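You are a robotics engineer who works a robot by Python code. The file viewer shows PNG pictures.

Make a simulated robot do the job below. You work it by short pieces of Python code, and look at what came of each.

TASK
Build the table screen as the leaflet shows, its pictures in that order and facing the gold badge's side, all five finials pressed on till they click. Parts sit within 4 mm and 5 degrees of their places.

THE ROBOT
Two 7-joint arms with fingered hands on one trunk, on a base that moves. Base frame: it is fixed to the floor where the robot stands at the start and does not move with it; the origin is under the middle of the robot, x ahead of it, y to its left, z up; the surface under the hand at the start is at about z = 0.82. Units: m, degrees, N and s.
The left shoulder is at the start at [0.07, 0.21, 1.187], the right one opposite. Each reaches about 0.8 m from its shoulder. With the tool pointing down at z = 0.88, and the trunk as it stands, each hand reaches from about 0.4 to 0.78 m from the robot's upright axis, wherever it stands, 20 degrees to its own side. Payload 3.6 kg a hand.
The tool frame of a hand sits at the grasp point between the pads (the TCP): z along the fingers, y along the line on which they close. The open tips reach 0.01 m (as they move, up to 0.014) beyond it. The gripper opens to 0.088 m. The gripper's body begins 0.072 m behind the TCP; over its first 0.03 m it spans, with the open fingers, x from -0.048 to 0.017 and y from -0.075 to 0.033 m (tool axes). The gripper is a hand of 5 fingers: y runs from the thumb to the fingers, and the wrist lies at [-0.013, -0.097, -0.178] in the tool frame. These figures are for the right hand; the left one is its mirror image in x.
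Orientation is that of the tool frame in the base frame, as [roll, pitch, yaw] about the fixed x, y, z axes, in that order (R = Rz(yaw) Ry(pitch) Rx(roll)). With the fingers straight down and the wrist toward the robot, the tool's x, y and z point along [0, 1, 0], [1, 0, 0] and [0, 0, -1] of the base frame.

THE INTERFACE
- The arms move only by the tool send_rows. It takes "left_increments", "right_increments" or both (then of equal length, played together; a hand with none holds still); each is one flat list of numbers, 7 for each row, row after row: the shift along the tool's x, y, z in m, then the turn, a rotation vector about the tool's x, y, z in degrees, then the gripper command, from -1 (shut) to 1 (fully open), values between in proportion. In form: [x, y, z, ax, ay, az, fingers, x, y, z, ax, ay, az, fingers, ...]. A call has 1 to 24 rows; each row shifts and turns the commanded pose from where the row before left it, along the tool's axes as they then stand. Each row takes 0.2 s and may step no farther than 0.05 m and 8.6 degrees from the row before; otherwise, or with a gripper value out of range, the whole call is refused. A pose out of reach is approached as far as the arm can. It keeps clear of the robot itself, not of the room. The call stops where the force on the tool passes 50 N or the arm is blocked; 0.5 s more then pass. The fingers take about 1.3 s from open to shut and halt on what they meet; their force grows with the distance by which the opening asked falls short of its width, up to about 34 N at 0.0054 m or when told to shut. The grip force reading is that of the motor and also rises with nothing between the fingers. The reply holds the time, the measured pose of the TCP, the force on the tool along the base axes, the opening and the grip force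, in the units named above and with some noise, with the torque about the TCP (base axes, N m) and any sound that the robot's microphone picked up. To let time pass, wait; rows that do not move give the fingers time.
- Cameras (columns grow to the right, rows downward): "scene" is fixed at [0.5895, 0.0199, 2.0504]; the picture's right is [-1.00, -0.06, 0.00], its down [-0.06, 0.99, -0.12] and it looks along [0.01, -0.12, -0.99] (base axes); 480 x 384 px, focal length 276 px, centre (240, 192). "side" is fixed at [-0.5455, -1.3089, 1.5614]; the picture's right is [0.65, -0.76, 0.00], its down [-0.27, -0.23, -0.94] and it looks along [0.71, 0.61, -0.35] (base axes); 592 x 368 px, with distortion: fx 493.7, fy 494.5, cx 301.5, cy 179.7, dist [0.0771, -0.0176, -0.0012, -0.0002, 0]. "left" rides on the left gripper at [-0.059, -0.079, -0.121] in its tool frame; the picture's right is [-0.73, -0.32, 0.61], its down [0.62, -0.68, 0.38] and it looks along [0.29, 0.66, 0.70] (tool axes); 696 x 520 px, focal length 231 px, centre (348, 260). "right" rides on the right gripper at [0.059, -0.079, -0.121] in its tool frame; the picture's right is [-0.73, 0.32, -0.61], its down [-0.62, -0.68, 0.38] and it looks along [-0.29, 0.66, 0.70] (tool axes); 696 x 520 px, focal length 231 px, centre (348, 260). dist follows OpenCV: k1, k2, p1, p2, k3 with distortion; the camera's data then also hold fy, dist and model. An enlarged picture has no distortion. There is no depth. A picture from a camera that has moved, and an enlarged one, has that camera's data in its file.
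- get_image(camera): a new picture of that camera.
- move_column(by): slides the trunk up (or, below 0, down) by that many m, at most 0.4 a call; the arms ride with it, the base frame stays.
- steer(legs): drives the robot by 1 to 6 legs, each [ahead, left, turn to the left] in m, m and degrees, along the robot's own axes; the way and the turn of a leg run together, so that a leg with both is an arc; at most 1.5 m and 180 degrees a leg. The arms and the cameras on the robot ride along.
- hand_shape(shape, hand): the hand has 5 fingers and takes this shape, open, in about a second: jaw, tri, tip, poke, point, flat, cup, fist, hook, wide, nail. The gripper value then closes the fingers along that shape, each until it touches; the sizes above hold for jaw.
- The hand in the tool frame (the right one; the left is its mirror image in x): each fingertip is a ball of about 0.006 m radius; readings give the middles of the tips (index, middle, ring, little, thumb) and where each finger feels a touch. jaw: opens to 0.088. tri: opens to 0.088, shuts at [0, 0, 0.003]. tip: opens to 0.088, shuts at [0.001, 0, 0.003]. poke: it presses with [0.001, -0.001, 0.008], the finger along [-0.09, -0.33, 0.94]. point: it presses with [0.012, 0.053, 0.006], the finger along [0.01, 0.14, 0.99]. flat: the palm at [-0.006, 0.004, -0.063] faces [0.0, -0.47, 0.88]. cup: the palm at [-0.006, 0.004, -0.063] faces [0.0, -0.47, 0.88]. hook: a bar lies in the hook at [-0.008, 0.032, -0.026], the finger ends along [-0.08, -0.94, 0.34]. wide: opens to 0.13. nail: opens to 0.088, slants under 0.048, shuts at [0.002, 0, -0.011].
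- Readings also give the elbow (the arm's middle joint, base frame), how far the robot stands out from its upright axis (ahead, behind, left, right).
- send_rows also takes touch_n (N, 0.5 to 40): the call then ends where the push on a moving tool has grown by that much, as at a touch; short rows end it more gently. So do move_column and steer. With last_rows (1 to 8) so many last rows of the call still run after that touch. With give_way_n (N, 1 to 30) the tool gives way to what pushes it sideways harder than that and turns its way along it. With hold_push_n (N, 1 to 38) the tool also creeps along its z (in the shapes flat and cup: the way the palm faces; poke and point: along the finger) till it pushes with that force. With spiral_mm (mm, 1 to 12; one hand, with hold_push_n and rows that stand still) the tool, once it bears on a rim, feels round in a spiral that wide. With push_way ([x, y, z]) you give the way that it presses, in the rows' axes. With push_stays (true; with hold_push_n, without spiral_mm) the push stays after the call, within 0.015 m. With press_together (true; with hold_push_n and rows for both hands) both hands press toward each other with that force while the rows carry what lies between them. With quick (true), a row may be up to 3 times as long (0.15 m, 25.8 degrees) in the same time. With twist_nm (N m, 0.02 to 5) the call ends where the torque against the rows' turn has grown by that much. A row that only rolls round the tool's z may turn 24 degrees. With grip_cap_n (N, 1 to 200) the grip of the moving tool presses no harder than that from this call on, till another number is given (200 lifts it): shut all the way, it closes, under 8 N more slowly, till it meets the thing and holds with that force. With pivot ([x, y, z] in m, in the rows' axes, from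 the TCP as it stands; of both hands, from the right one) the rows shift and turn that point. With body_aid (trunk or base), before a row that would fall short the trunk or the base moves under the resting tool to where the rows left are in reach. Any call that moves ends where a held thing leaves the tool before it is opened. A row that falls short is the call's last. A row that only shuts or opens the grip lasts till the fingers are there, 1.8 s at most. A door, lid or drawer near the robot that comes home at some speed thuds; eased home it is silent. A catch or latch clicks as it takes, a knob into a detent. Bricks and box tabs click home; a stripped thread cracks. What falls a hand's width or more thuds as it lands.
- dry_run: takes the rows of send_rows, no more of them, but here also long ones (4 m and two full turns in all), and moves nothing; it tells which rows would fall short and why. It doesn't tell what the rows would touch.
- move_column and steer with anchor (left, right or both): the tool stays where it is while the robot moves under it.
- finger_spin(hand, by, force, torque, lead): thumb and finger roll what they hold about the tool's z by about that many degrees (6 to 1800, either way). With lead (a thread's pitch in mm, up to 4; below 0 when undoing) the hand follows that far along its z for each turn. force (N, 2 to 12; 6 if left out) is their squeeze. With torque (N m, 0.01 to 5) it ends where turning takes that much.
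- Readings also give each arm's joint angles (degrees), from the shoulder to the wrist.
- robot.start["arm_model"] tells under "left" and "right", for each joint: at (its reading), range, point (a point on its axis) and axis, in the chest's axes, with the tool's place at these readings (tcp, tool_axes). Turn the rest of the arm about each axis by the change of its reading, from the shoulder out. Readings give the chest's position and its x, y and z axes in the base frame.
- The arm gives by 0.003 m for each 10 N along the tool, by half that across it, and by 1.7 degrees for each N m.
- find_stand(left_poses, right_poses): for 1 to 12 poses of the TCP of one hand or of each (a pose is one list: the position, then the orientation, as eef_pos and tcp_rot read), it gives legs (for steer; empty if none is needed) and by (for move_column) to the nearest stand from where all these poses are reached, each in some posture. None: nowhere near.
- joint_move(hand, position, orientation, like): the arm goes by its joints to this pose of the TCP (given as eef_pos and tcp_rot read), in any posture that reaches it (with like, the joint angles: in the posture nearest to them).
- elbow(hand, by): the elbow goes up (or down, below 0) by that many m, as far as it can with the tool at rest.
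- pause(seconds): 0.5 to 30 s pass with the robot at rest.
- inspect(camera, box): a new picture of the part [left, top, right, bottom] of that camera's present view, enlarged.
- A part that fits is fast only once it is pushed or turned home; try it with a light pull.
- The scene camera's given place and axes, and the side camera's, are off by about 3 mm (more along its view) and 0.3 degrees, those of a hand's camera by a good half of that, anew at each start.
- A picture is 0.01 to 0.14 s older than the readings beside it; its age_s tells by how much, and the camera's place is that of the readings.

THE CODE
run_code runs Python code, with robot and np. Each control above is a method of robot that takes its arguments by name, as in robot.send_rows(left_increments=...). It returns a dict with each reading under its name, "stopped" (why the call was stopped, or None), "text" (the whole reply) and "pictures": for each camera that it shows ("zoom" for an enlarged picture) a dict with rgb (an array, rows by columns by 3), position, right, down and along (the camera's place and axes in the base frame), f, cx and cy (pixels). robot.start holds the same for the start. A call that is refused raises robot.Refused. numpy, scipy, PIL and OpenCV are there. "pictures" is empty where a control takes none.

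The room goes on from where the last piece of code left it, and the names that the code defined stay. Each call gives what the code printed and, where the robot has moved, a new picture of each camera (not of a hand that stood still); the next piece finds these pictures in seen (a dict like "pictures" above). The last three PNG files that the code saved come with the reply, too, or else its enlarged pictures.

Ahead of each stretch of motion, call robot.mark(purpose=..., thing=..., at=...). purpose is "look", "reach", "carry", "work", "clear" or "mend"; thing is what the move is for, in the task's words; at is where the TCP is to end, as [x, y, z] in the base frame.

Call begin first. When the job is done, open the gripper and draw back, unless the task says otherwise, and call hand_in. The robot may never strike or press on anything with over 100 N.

Request:
begin()

```text
The code runs in /workdir/runs/start0.
clock: 0.0
left_eef_pos: [0.5677, -0.0094, 1.1603]
left_tcp_rot: [-179.9, 0.0, 90.0]
left_wrist_force: [-0.8, 0.2, 0.3]
left_torque: [0.0, 0.02, 0.01]
left_gripper_width: 0.0878
left_finger_force: 0.1
left_shape: jaw
left_fingertips: [[-0.0047, 0.0488, 0.0021], [0.009, 0.0505, 0.0025], [0.0231, 0.0495, 0.0001], [0.0361, 0.0483, -0.0164], [-0.0003, -0.0504, 0.0007]]
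left_joint angles: [114.9, 16.3, -95.3, 86.9, 78.7, -80.9, 72.1]
left_elbow: [0.3447, 0.2694, 1.3132]
right_eef_pos: [0.3653, -0.4211, 1.1031]
right_tcp_rot: [-179.9, -0.1, 90.0]
right_wrist_force: [0.4, 0.3, 0.6]
right_torque: [-0.01, 0.03, -0.01]
right_gripper_width: 0.0876
right_finger_force: 0.1
right_shape: jaw
right_fingertips: [[0.0052, 0.049, 0.0015], [-0.0094, 0.0503, 0.0029], [-0.0224, 0.0497, -0.0003], [-0.0363, 0.048, -0.0157], [-0.0003, -0.0504, 0.0005]]
right_joint angles: [-60.3, 72.7, 87.2, 128.6, 85.6, -81.0, 21.6]
right_elbow: [0.0157, -0.51, 1.1556]
trunk travel left (down, up): [-0.722, 0.217]
robot x, y, heading: [0.0016, -0.0028, 0.1]
stands out: [0.632, 0.267, 0.33, 0.575]
chest position: [0.0026, -0.0015, 1.1864]
chest axes: [[1.0, 0.0, -0.0021], [0.0, 1.0, 0.0015], [0.0021, -0.0015, 1.0]]
at 0 s; pictures: scene, right, left, side
```

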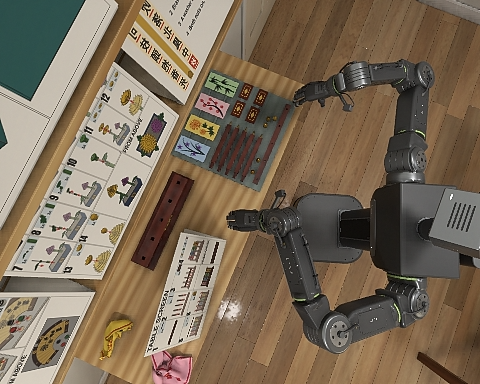

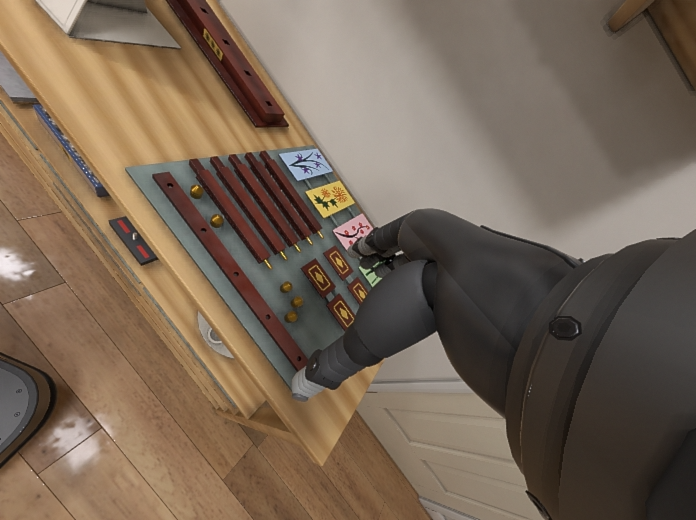

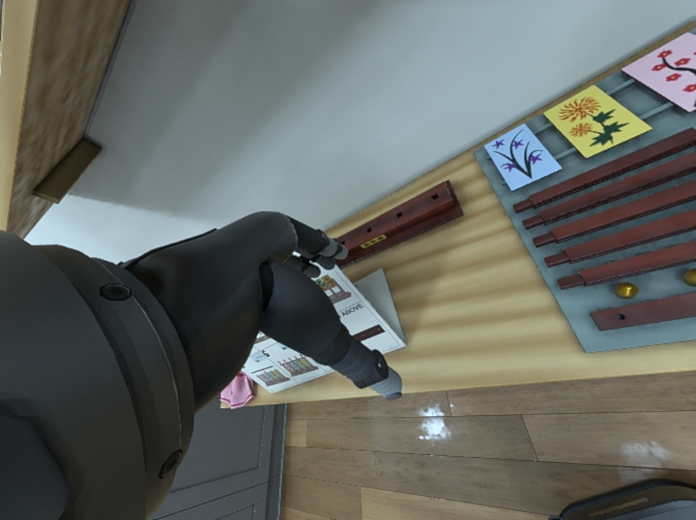

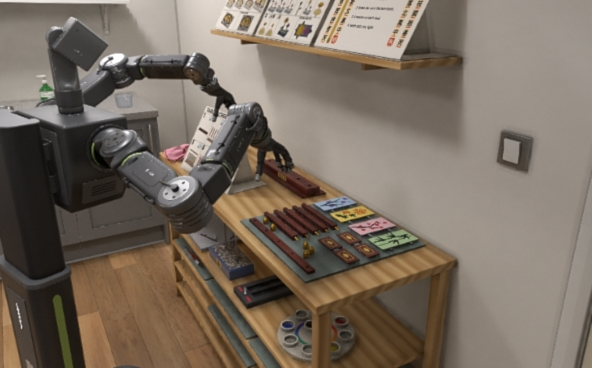

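```python
from PIL import Image
import cv2
def save(p,name,scale=1):
    im=Image.fromarray(p['rgb'] if isinstance(p,dict) else p)
    if scale!=1: im=im.resize((int(im.width*scale),int(im.height*scale)),Image.LANCZOS)
    im.save(name)
r=robot.inspect(camera='scene',box=[135,220,235,365]); 
print(r.keys()); print({k:(v if k!='rgb' else v.shape) for k,v in r['pictures']['zoom'].items()})
z1=r['pictures']['zoom']
save(np.rot90(z1['rgb'],-1).copy(),'a.png')
r=robot.inspect(camera='scene',box=[165,60,305,200]); z2=r['pictures']['zoom']; save(z2,'b.png')
r=robot.inspect(camera='scene',box=[110,160,215,280]); z3=r['pictures']['zoom']; save(z3,'c.png')
print(robot.start.keys()); print(robot.start['arm_model'])
```

```text
dict_keys(['stopped', 'text', '2.65 times; it has an f, cx and cy of its own', 'pictures'])
{'position': array([0.5895, 0.0199, 2.0504]), 'right': array([-0.998 , -0.0637,  0.    ]), 'down': array([-0.0632,  0.9908, -0.1199]), 'along': array([ 0.0076, -0.1196, -0.9928]), 'f': 731.0, 'cx': 385.7, 'cy': -74.2, 'age_s': 0.105, 'rgb': (384, 480, 3)}
dict_keys(['stopped', 'text', 'clock', 'left_eef_pos', 'left_tcp_rot', 'left_wrist_force', 'left_torque', 'left_gripper_width', 'left_finger_force', 'left_shape', 'left_fingertips', 'left_joint angles', 'left_elbow', 'right_eef_pos', 'right_tcp_rot', 'right_wrist_force', 'right_torque', 'right_gripper_width', 'right_finger_force', 'right_shape', 'right_fingertips', 'right_joint angles', 'right_elbow', 'trunk travel left (down, up)', 'robot x, y, heading', 'stands out', 'chest position', 'chest axes', 'pictures', 'arm_model'])
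{'left': {'at': [114.91, 16.34, -95.25, 86.91, 78.74, -80.87, 72.09], 'range': [[-66.0, 170.0], [-23.0, 147.0], [-147.0, 147.0], [2.0, 144.0], [-164.0, 164.0], [-81.0, 81.0], [-172.0, 172.0]], 'point': [[0.0675, 0.1441, 0.0001], [0.0675, 0.2121, 0.0], [0.1475, 0.238, 0.0373], [0.3427, 0.2707, 0.1255], [0.3991, 0.1929, 0.1427], [0.4662, 0.007, 0.1543], [0.4994, 0.0069, 0.1105]], 'axis': [[0.0, -1.0, 0.0015], [-0.4231, 0.0014, 0.9061], [-0.8695, -0.2819, -0.4056], [0.398, 0.0865, -0.9133], [-0.3389, 0.939, -0.0588], [-0.7583, -0.3097, -0.5736], [-0.6036, 0.0011, 0.7973]], 'slides': [False, False, False, False, False, False, False], 'tcp': [0.5635, -0.0059, -0.0233], 'tool_axes': [[-0.0012, 1.0, -0.0023], [1.0, 0.0012, 0.0022], [0.0022, -0.0023, -1.0]]}, 'right': {'at': [-60.3, 72.7, 87.2, 128.6, 85.58, -80.95, 21.57], 'range': [[-66.0, 170.0], [-23.0, 147.0], [-147.0, 147.0], [2.0, 144.0], [-164.0, 164.0], [-81.0, 81.0], [-172.0, 172.0]], 'point': [[0.0675, -0.1406, 0.0005], [0.0675, -0.2085, 0.0006], [0.0437, -0.2964, -0.0129], [0.0131, -0.5101, -0.0317], [0.0997, -0.5033, 0.0128], [0.2634, -0.4312, 0.0978], [0.2966, -0.4312, 0.0539]], 'axis': [[0.0, -1.0, 0.0015], [-0.4973, 0.0013, 0.8676], [-0.258, -0.955, -0.1465], [-0.4562, -0.0132, 0.8898], [0.8266, 0.3641, 0.4292], [0.2935, -0.9295, 0.2234], [0.6043, -0.0007, -0.7968]], 'slides': [False, False, False, False, False, False, False], 'tcp': [0.3608, -0.4187, -0.0798], 'tool_axes': [[-0.0006, 1.0, -0.0013], [1.0, 0.0007, 0.0031], [0.0031, -0.0013, -1.0]]}}
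at 0 s; pictures: a.png, b.png, c.png
```

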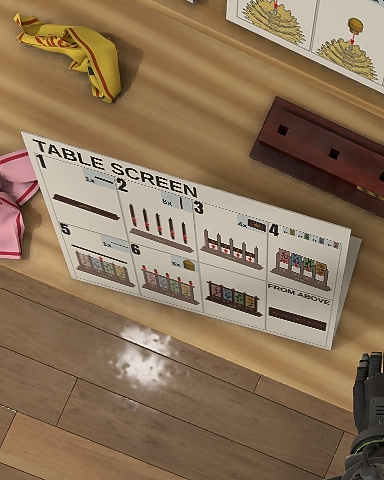

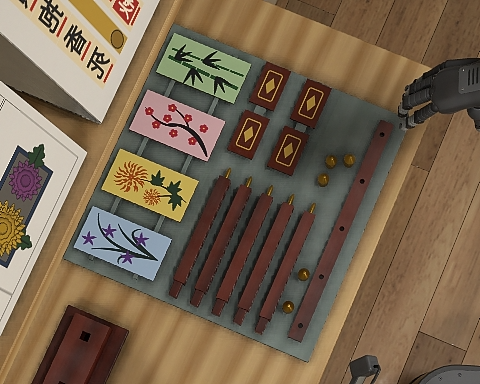

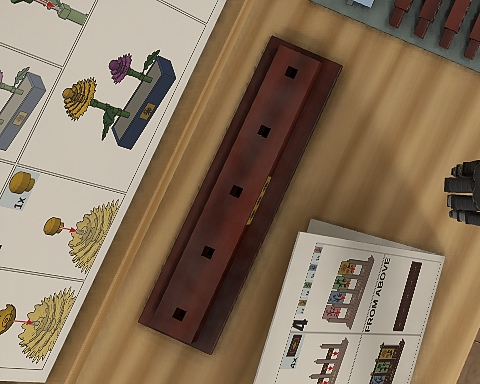

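```python
def zoom(cam,box,name=None,rot=0,scale=1):
    r=robot.inspect(camera=cam,box=box); z=r['pictures']['zoom']
    if name: save(np.rot90(z['rgb'],rot).copy(),name,scale)
    return z
z=zoom('scene',[160,225,230,281],'a.png',-1,2.2)
z=zoom('scene',[150,265,220,321],'b.png',-1,2.2)
z=zoom('scene',[140,305,210,361],'c.png',-1,2.2)
```

```text
at 0 s; pictures: a.png, b.png, c.png
```

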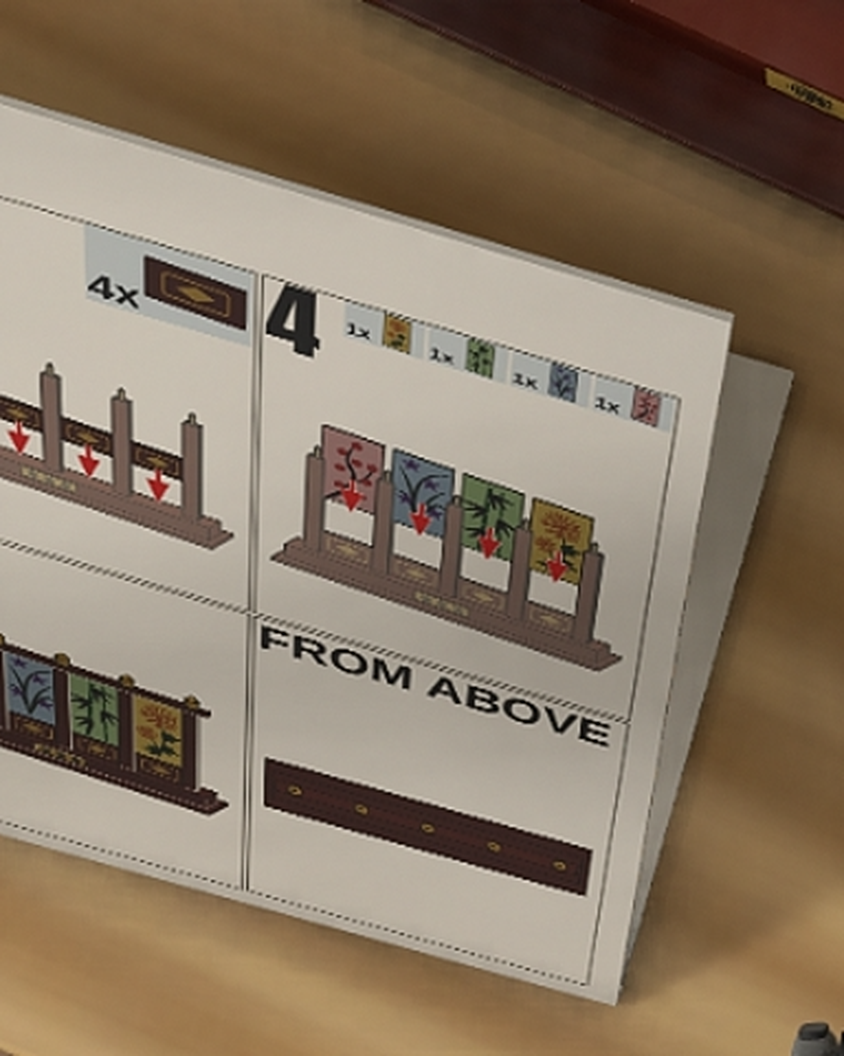

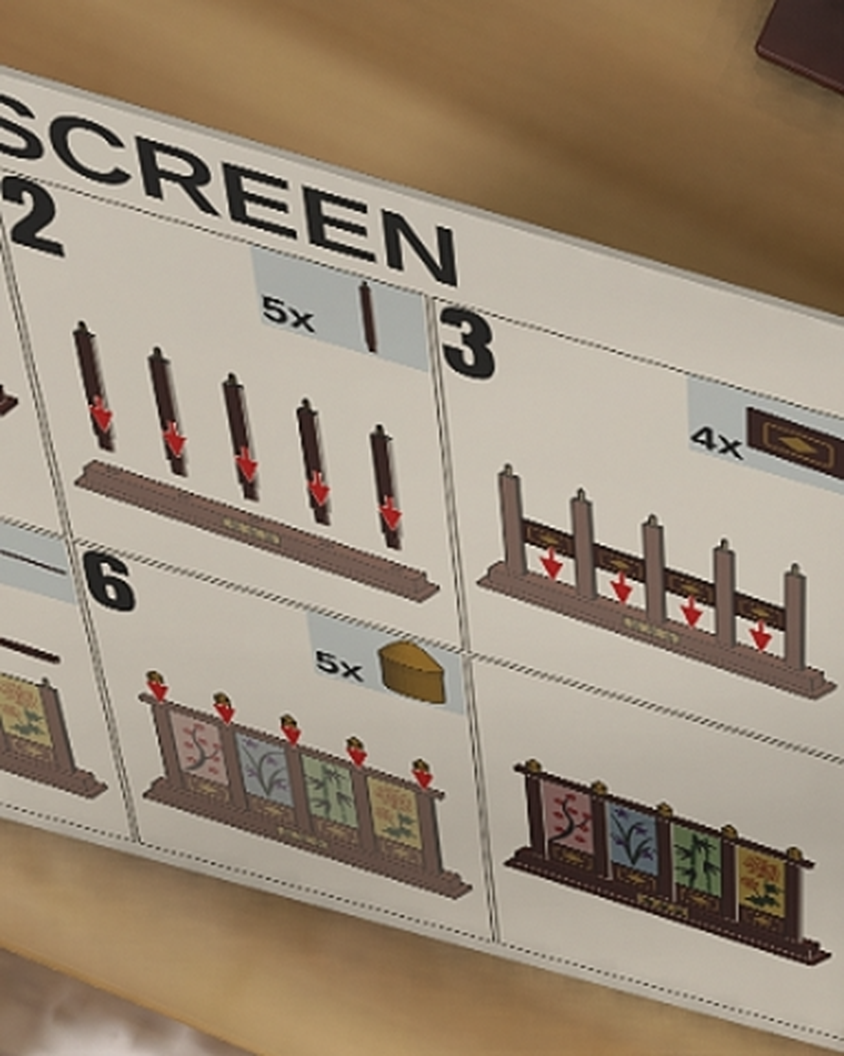

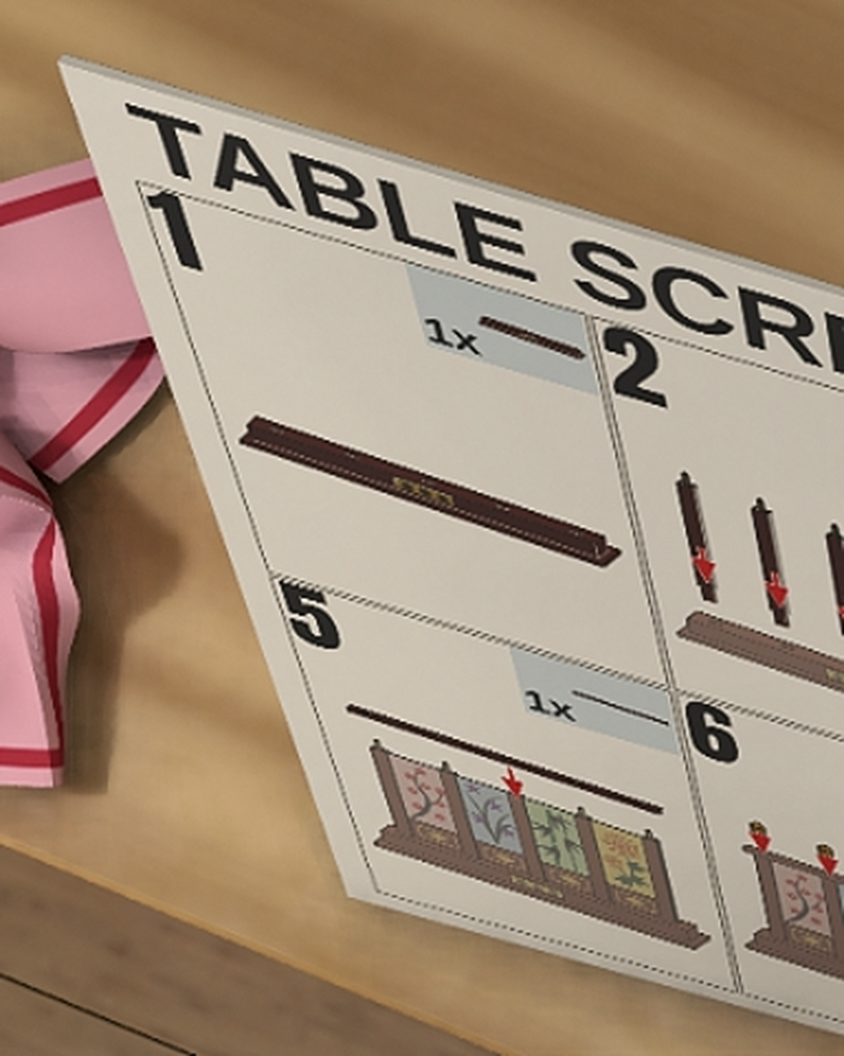

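```python
z=zoom('scene',[205,120,285,184],'a.png',0,2.2)
z=zoom('right',[170,140,330,280],'b.png',0,1.6)
z=zoom('left',[490,120,696,330],'c.png',0,1.6)
```

```text
at 0 s; pictures: a.png, b.png, c.png
```

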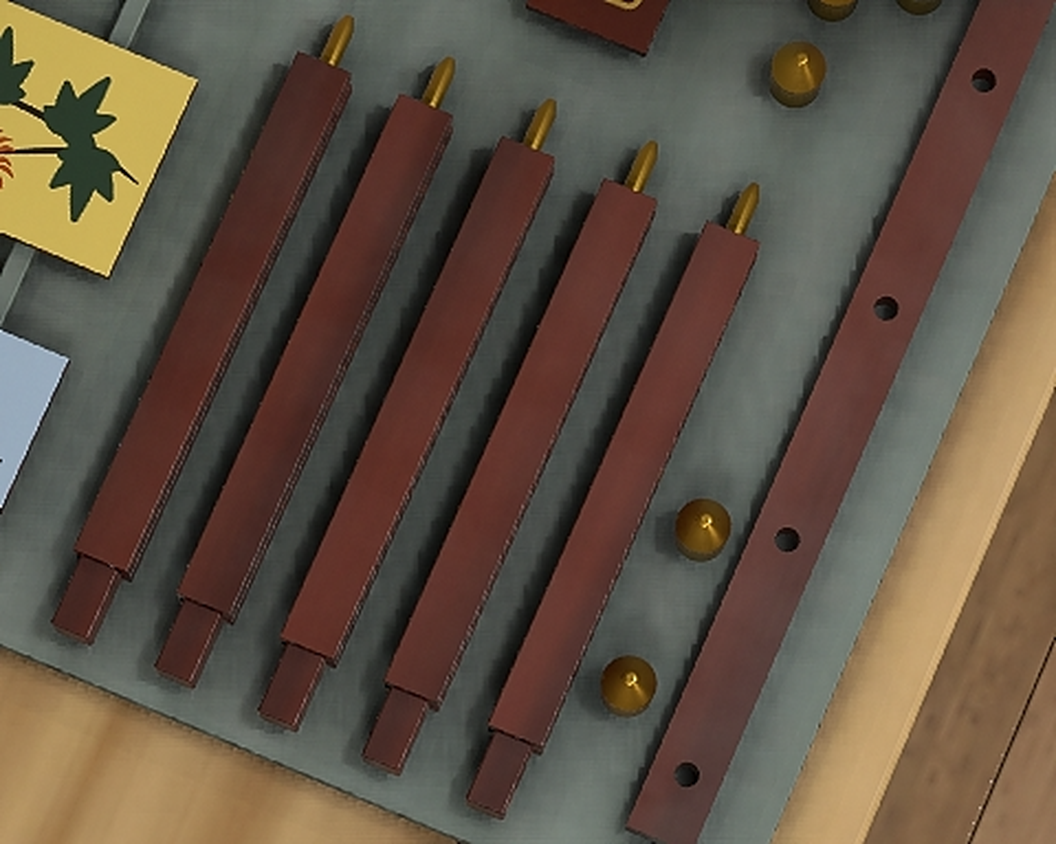

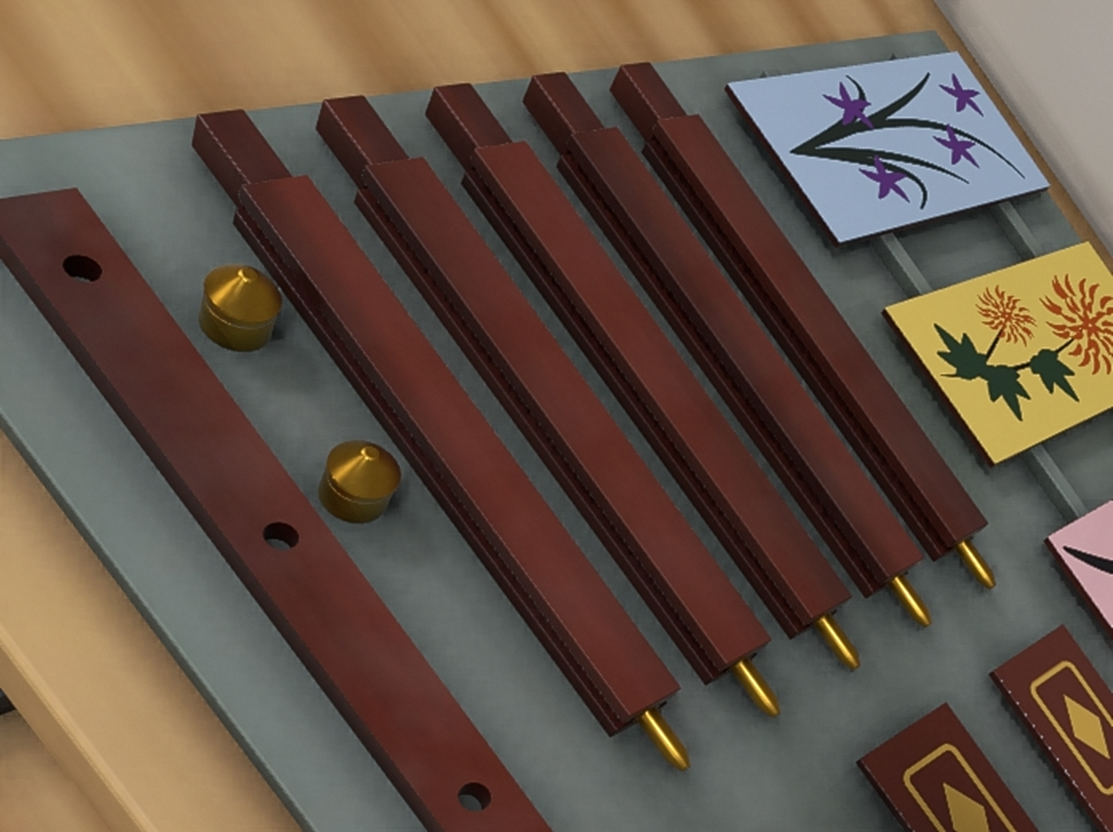

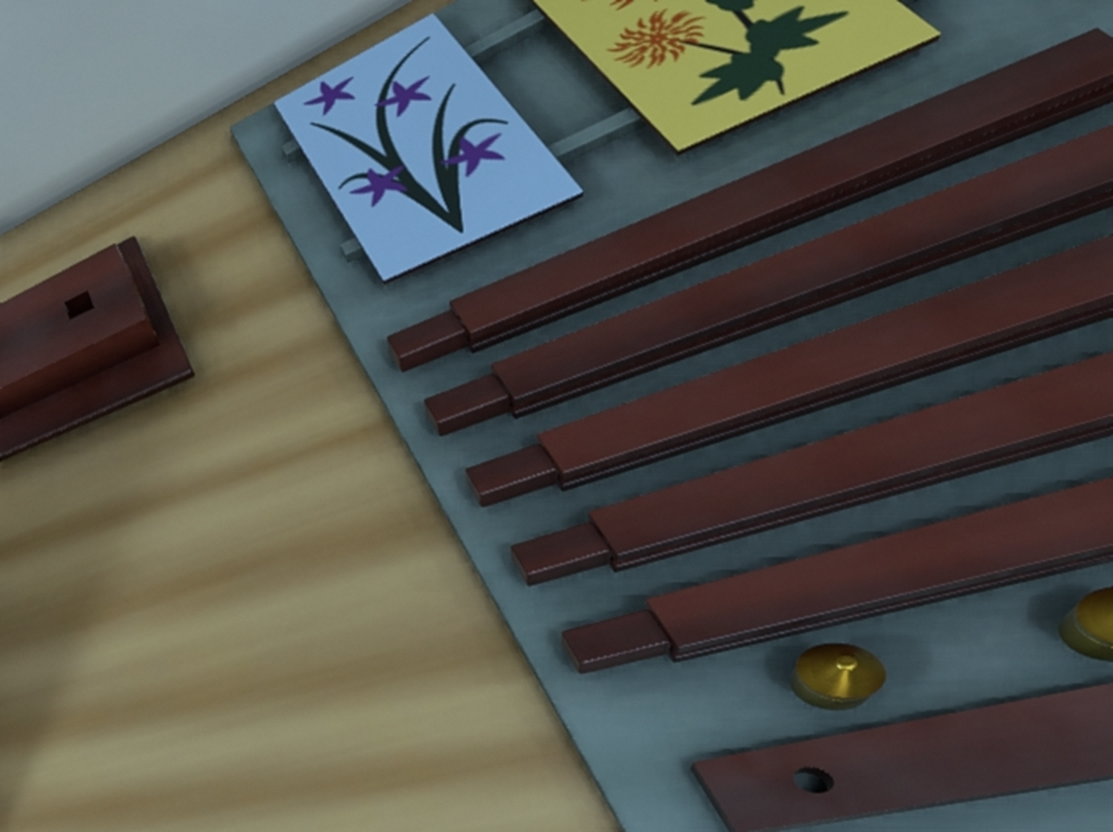

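```python
z=zoom('side',[240,190,430,300],'a.png',0,2)
z=zoom('right',[260,220,380,340],'b.png',0,1.6)
z=zoom('left',[330,170,470,275],'c.png',0,1.6)
```

```text
at 0 s; pictures: a.png, b.png, c.png
```

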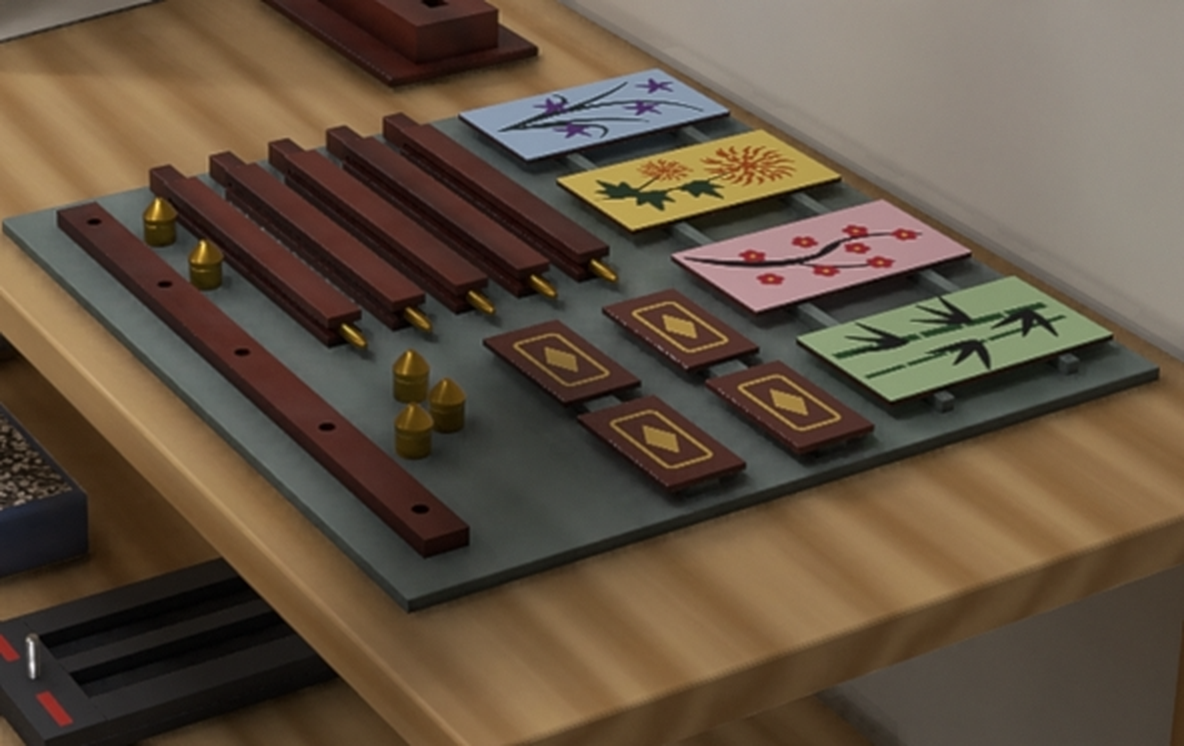

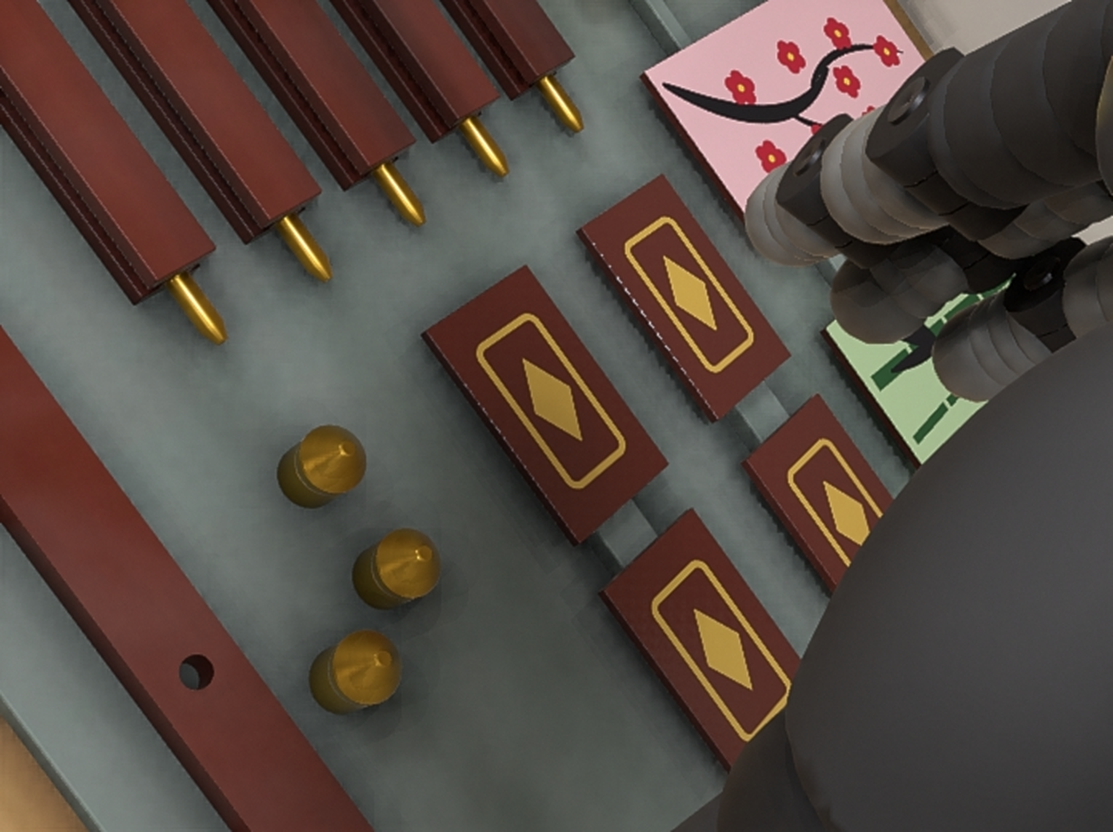

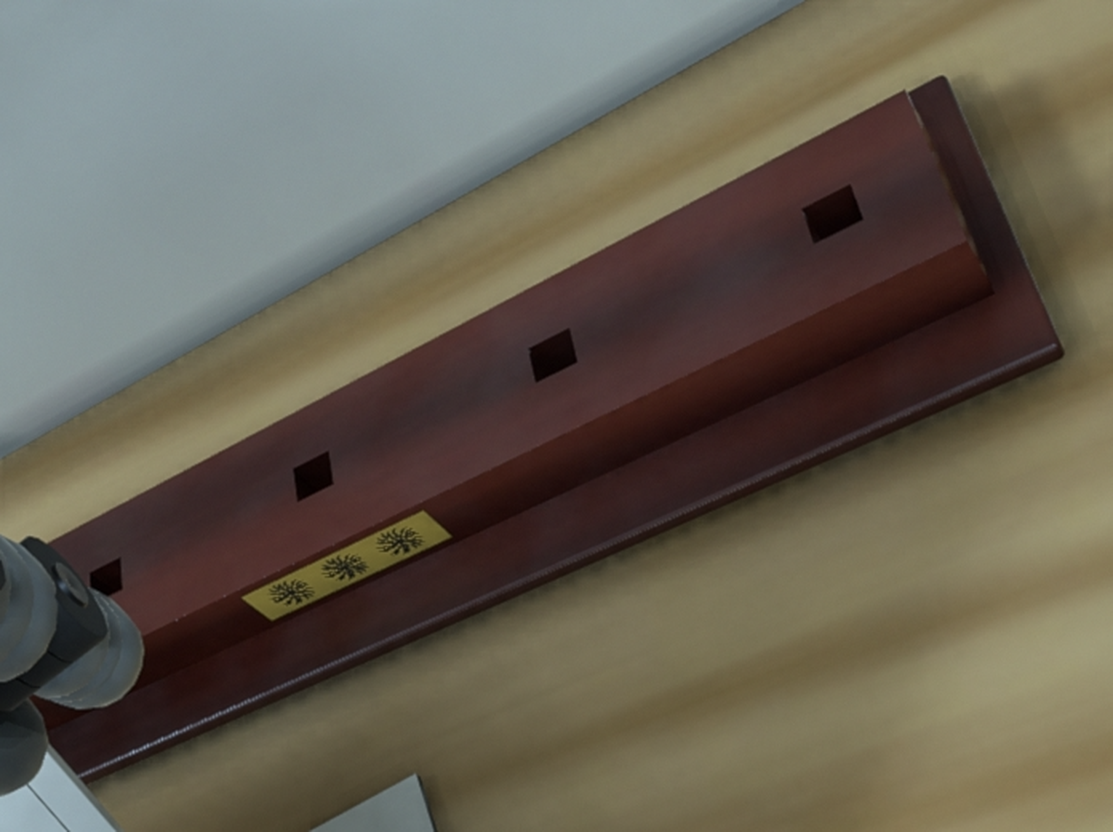

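```python
from scipy.spatial.transform import Rotation as Rot
from scipy.optimize import least_squares
def axes(p):
    M=np.array([p['right'],p['down'],p['along']],float)
    U,S,Vt=np.linalg.svd(M); return U@Vt
def ray(p,u,v):
    d=np.array([(u-p['cx'])/p['f'],(v-p['cy'])/p['f'],1.0])@axes(p); return np.array(p['position'],float),d/np.linalg.norm(d)
def onz(p,u,v,z):
    o,d=ray(p,u,v); return o+d*(z-o[2])/d[2]
def proj(p,P):
    q=(np.atleast_2d(P)-np.array(p['position']))@axes(p).T
    return np.c_[p['cx']+p['f']*q[:,0]/q[:,2],p['cy']+p['f']*q[:,1]/q[:,2]]
def tri(obs):
    A=np.zeros((3,3));b=np.zeros(3);rs=[]
    for p,u,v in obs:
        o,d=ray(p,u,v);M=np.eye(3)-np.outer(d,d);A+=M;b+=M@o;rs.append((o,M))
    X=np.linalg.solve(A,b); return X,[np.linalg.norm(M@(X-o)) for o,M in rs]
Z={}
Z['sc_base']=zoom('scene',[125,165,205,229])
Z['sc_base2']=zoom('scene',[115,212,195,276])
Z['sc_post']=zoom('scene',[205,120,285,184])
Z['sc_pan1']=zoom('scene',[165,108,245,172])
Z['sc_pan2']=zoom('scene',[180,62,260,126])
Z['sc_rail']=zoom('scene',[220,80,300,144])
Z['sc_rail2']=zoom('scene',[205,132,285,196])
Z['l_base']=zoom('left',[330,170,470,275])
Z['l_post']=zoom('left',[490,120,696,330])
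Z['l_pan']=zoom('left',[480,20,696,200])
Z['r_post']=zoom('right',[170,140,330,280])
Z['r_fin']=zoom('right',[260,220,380,340])
Z['r_base']=zoom('right',[160,0,300,135])
Z['r_pan']=zoom('right',[270,140,390,260])
Z['r_rail']=zoom('right',[140,160,330,380])
Z['s_mat']=zoom('side',[240,190,430,300])
Z['s_base']=zoom('side',[250,150,350,212])
for k in Z: print(k,Z[k]['f'],Z[k]['rgb'].shape)
save(Z['r_base'],'a.png',1.6);save(Z['s_base'],'b.png',2);save(Z['r_pan'],'c.png',1.6)
```

```text
sc_base 1656.3 (384, 480, 3)
sc_base2 1656.3 (384, 480, 3)
sc_post 1656.3 (384, 480, 3)
sc_pan1 1656.3 (384, 480, 3)
sc_pan2 1656.3 (384, 480, 3)
sc_rail 1656.3 (384, 480, 3)
sc_rail2 1656.3 (384, 480, 3)
l_base 1143.6 (520, 696, 3)
l_post 571.8 (520, 696, 3)
l_pan 667.1 (520, 696, 3)
r_post 857.7 (520, 696, 3)
r_fin 1000.6 (520, 696, 3)
r_base 889.4 (520, 696, 3)
r_pan 1000.6 (520, 696, 3)
r_rail 545.8 (520, 696, 3)
s_mat 1543.9 (373, 592, 3)
s_base 2923.7 (373, 592, 3)
at 0 s; pictures: a.png, b.png, c.png
```

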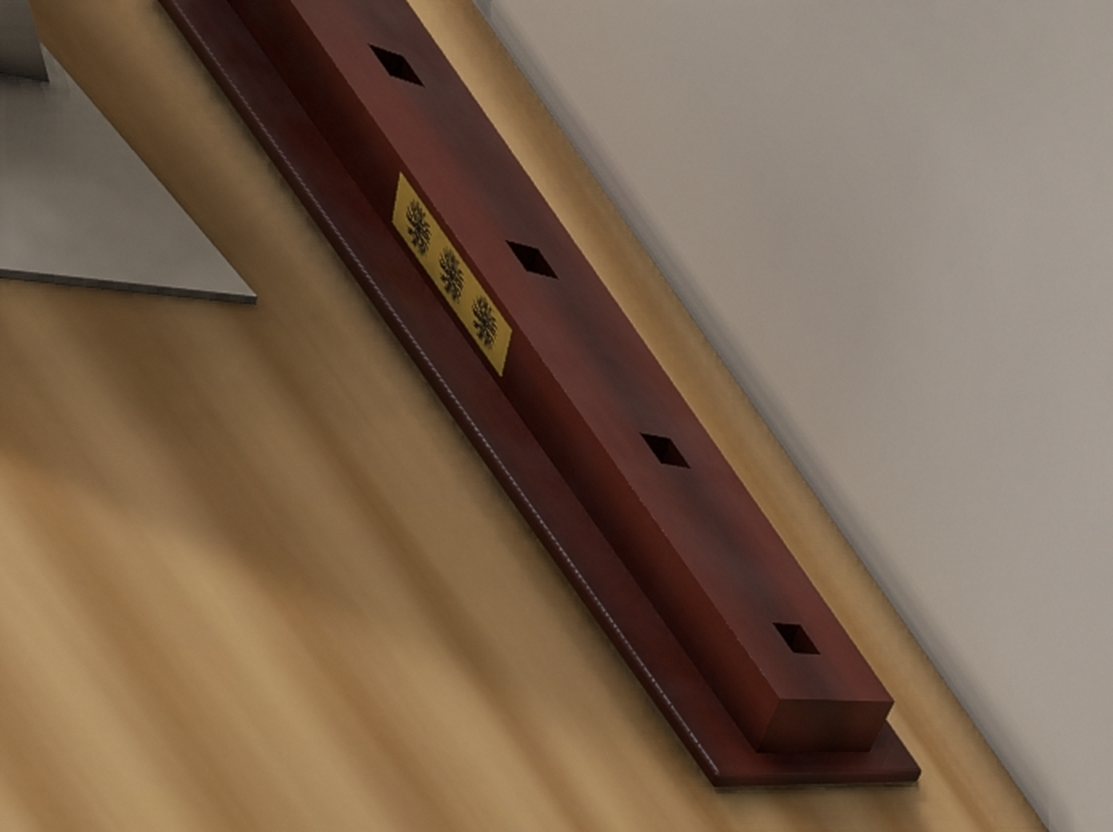

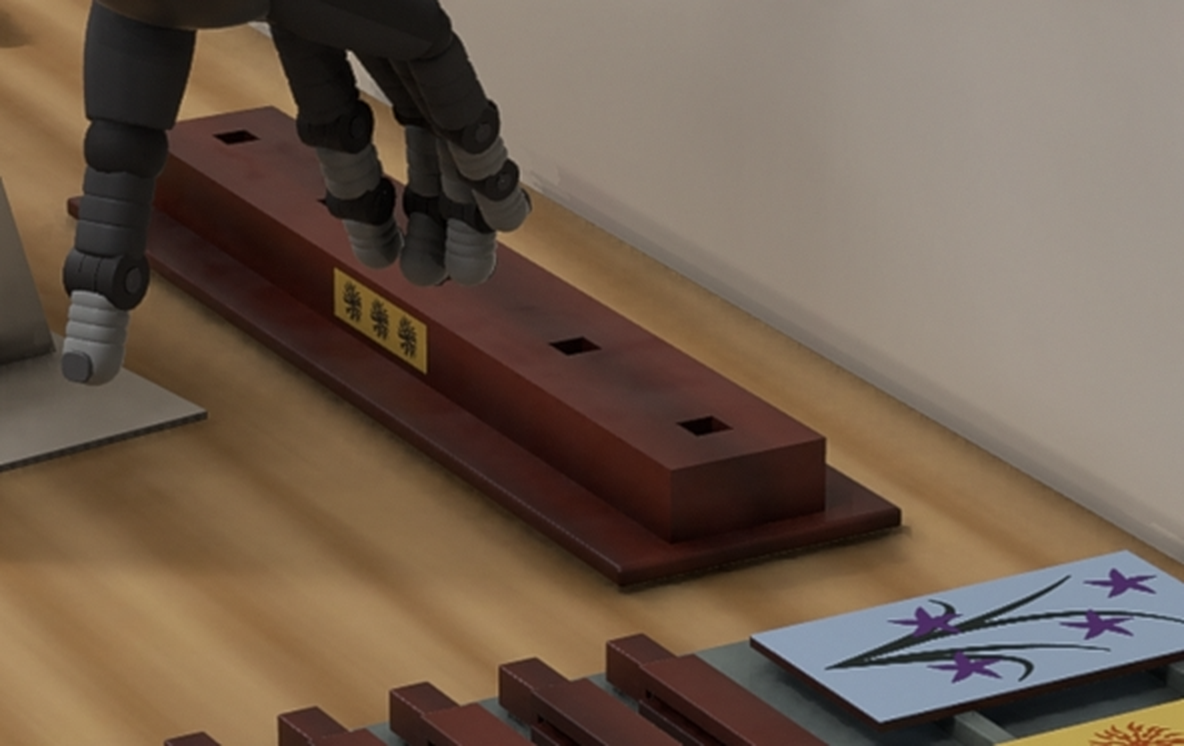

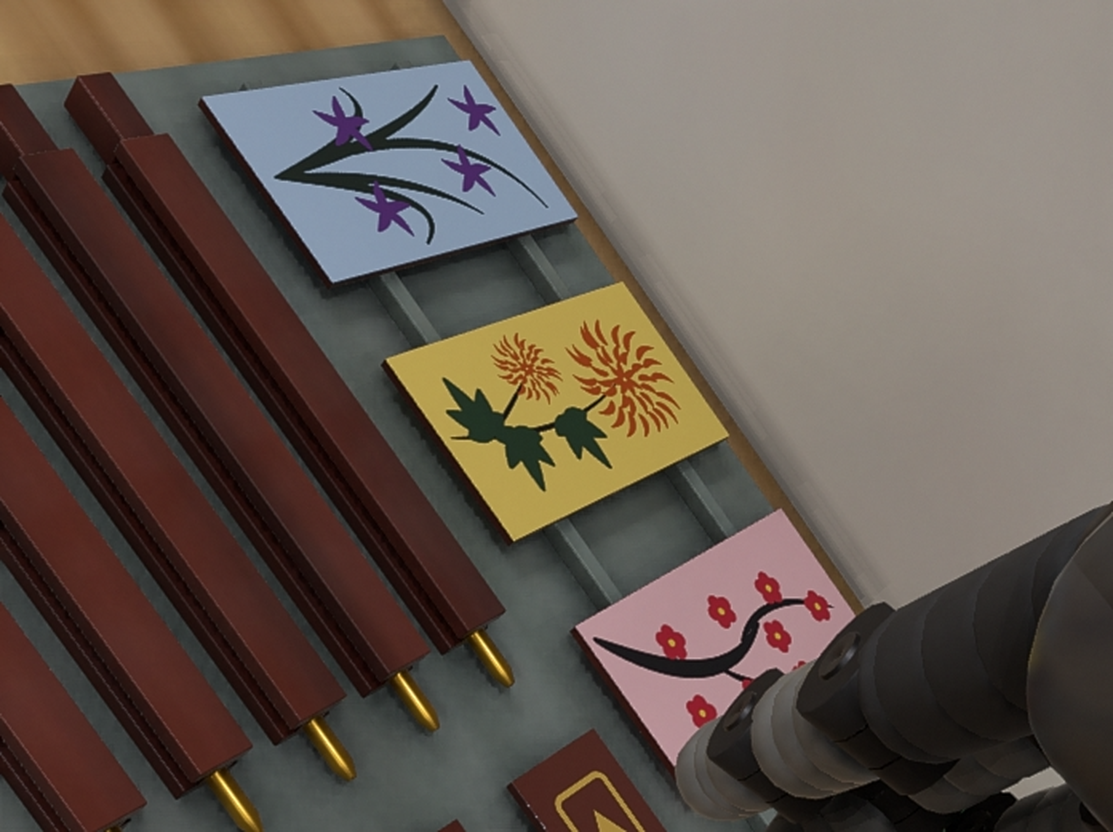

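```python
from scipy import ndimage as ndi
def darkblobs(p,thr=22,amin=30,amax=2000):
    g=p['rgb'][...,0].astype(float)
    lab,n=ndi.label(g<thr); out=[]
    for i in range(1,n+1):
        m=lab==i
        if amin<m.sum()<amax:
            yy,xx=np.nonzero(m); out.append((round(xx.mean()+.5,1),round(yy.mean()+.5,1),int(m.sum())))
    return out
for k in ['sc_base','sc_base2','l_base','r_base','s_base']: print(k,darkblobs(Z[k],28))
save(np.hstack([Z['sc_base']['rgb'],Z['sc_base2']['rgb']]),'a.png',2)
save(np.hstack([Z['sc_pan1']['rgb'],Z['sc_pan2']['rgb']]),'b.png',2)
save(np.hstack([Z['sc_rail']['rgb'],Z['sc_rail2']['rgb']]),'c.png',2)
```

```text
sc_base [(np.float64(321.5), np.float64(106.1), 361), (np.float64(270.2), np.float64(216.5), 378), (np.float64(218.0), np.float64(328.9), 379)]
sc_base2 [(np.float64(278.0), np.float64(46.9), 383), (np.float64(225.0), np.float64(161.2), 388), (np.float64(171.3), np.float64(277.4), 395)]
l_base [(np.float64(520.8), np.float64(134.4), 718), (np.float64(615.9), np.float64(155.6), 182), (np.float64(599.2), np.float64(192.2), 161), (np.float64(560.1), np.float64(210.5), 62), (np.float64(345.6), np.float64(222.4), 574), (np.float64(495.2), np.float64(240.3), 38), (np.float64(195.8), np.float64(297.9), 463), (np.float64(284.9), np.float64(337.1), 47), (np.float64(268.8), np.float64(344.4), 33), (np.float64(67.1), np.float64(361.7), 309), (np.float64(34.4), np.float64(359.2), 32), (np.float64(46.7), np.float64(374.8), 34), (np.float64(26.9), np.float64(419.3), 1272), (np.float64(91.2), np.float64(424.4), 108), (np.float64(44.6), np.float64(445.6), 90)]
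r_base [(np.float64(247.9), np.float64(40.9), 278), (np.float64(332.6), np.float64(162.3), 274), (np.float64(415.4), np.float64(281.3), 262), (np.float64(496.5), np.float64(398.5), 234), (np.float64(480.3), np.float64(468.4), 68), (np.float64(516.7), np.float64(468.4), 111)]
s_base [(np.float64(76.4), np.float64(49.7), 1482), (np.float64(215.3), np.float64(45.6), 38), (np.float64(220.1), np.float64(52.6), 35), (np.float64(118.1), np.float64(68.7), 68), (np.float64(220.6), np.float64(106.0), 706), (np.float64(246.9), np.float64(91.4), 202), (np.float64(186.5), np.float64(105.4), 537), (np.float64(63.1), np.float64(141.7), 337), (np.float64(287.1), np.float64(173.2), 102), (np.float64(350.2), np.float64(213.2), 97), (np.float64(371.2), np.float64(261.8), 388), (np.float64(441.6), np.float64(263.3), 35), (np.float64(416.5), np.float64(270.9), 53), (np.float64(367.6), np.float64(280.1), 242), (np.float64(538.1), np.float64(347.3), 1150), (np.float64(416.0), np.float64(353.6), 155), (np.float64(344.5), np.float64(361.7), 142), (np.float64(460.5), np.float64(366.6), 368), (np.float64(279.9), np.float64(366.8), 75)]
at 0 s; pictures: a.png, b.png, c.png
```

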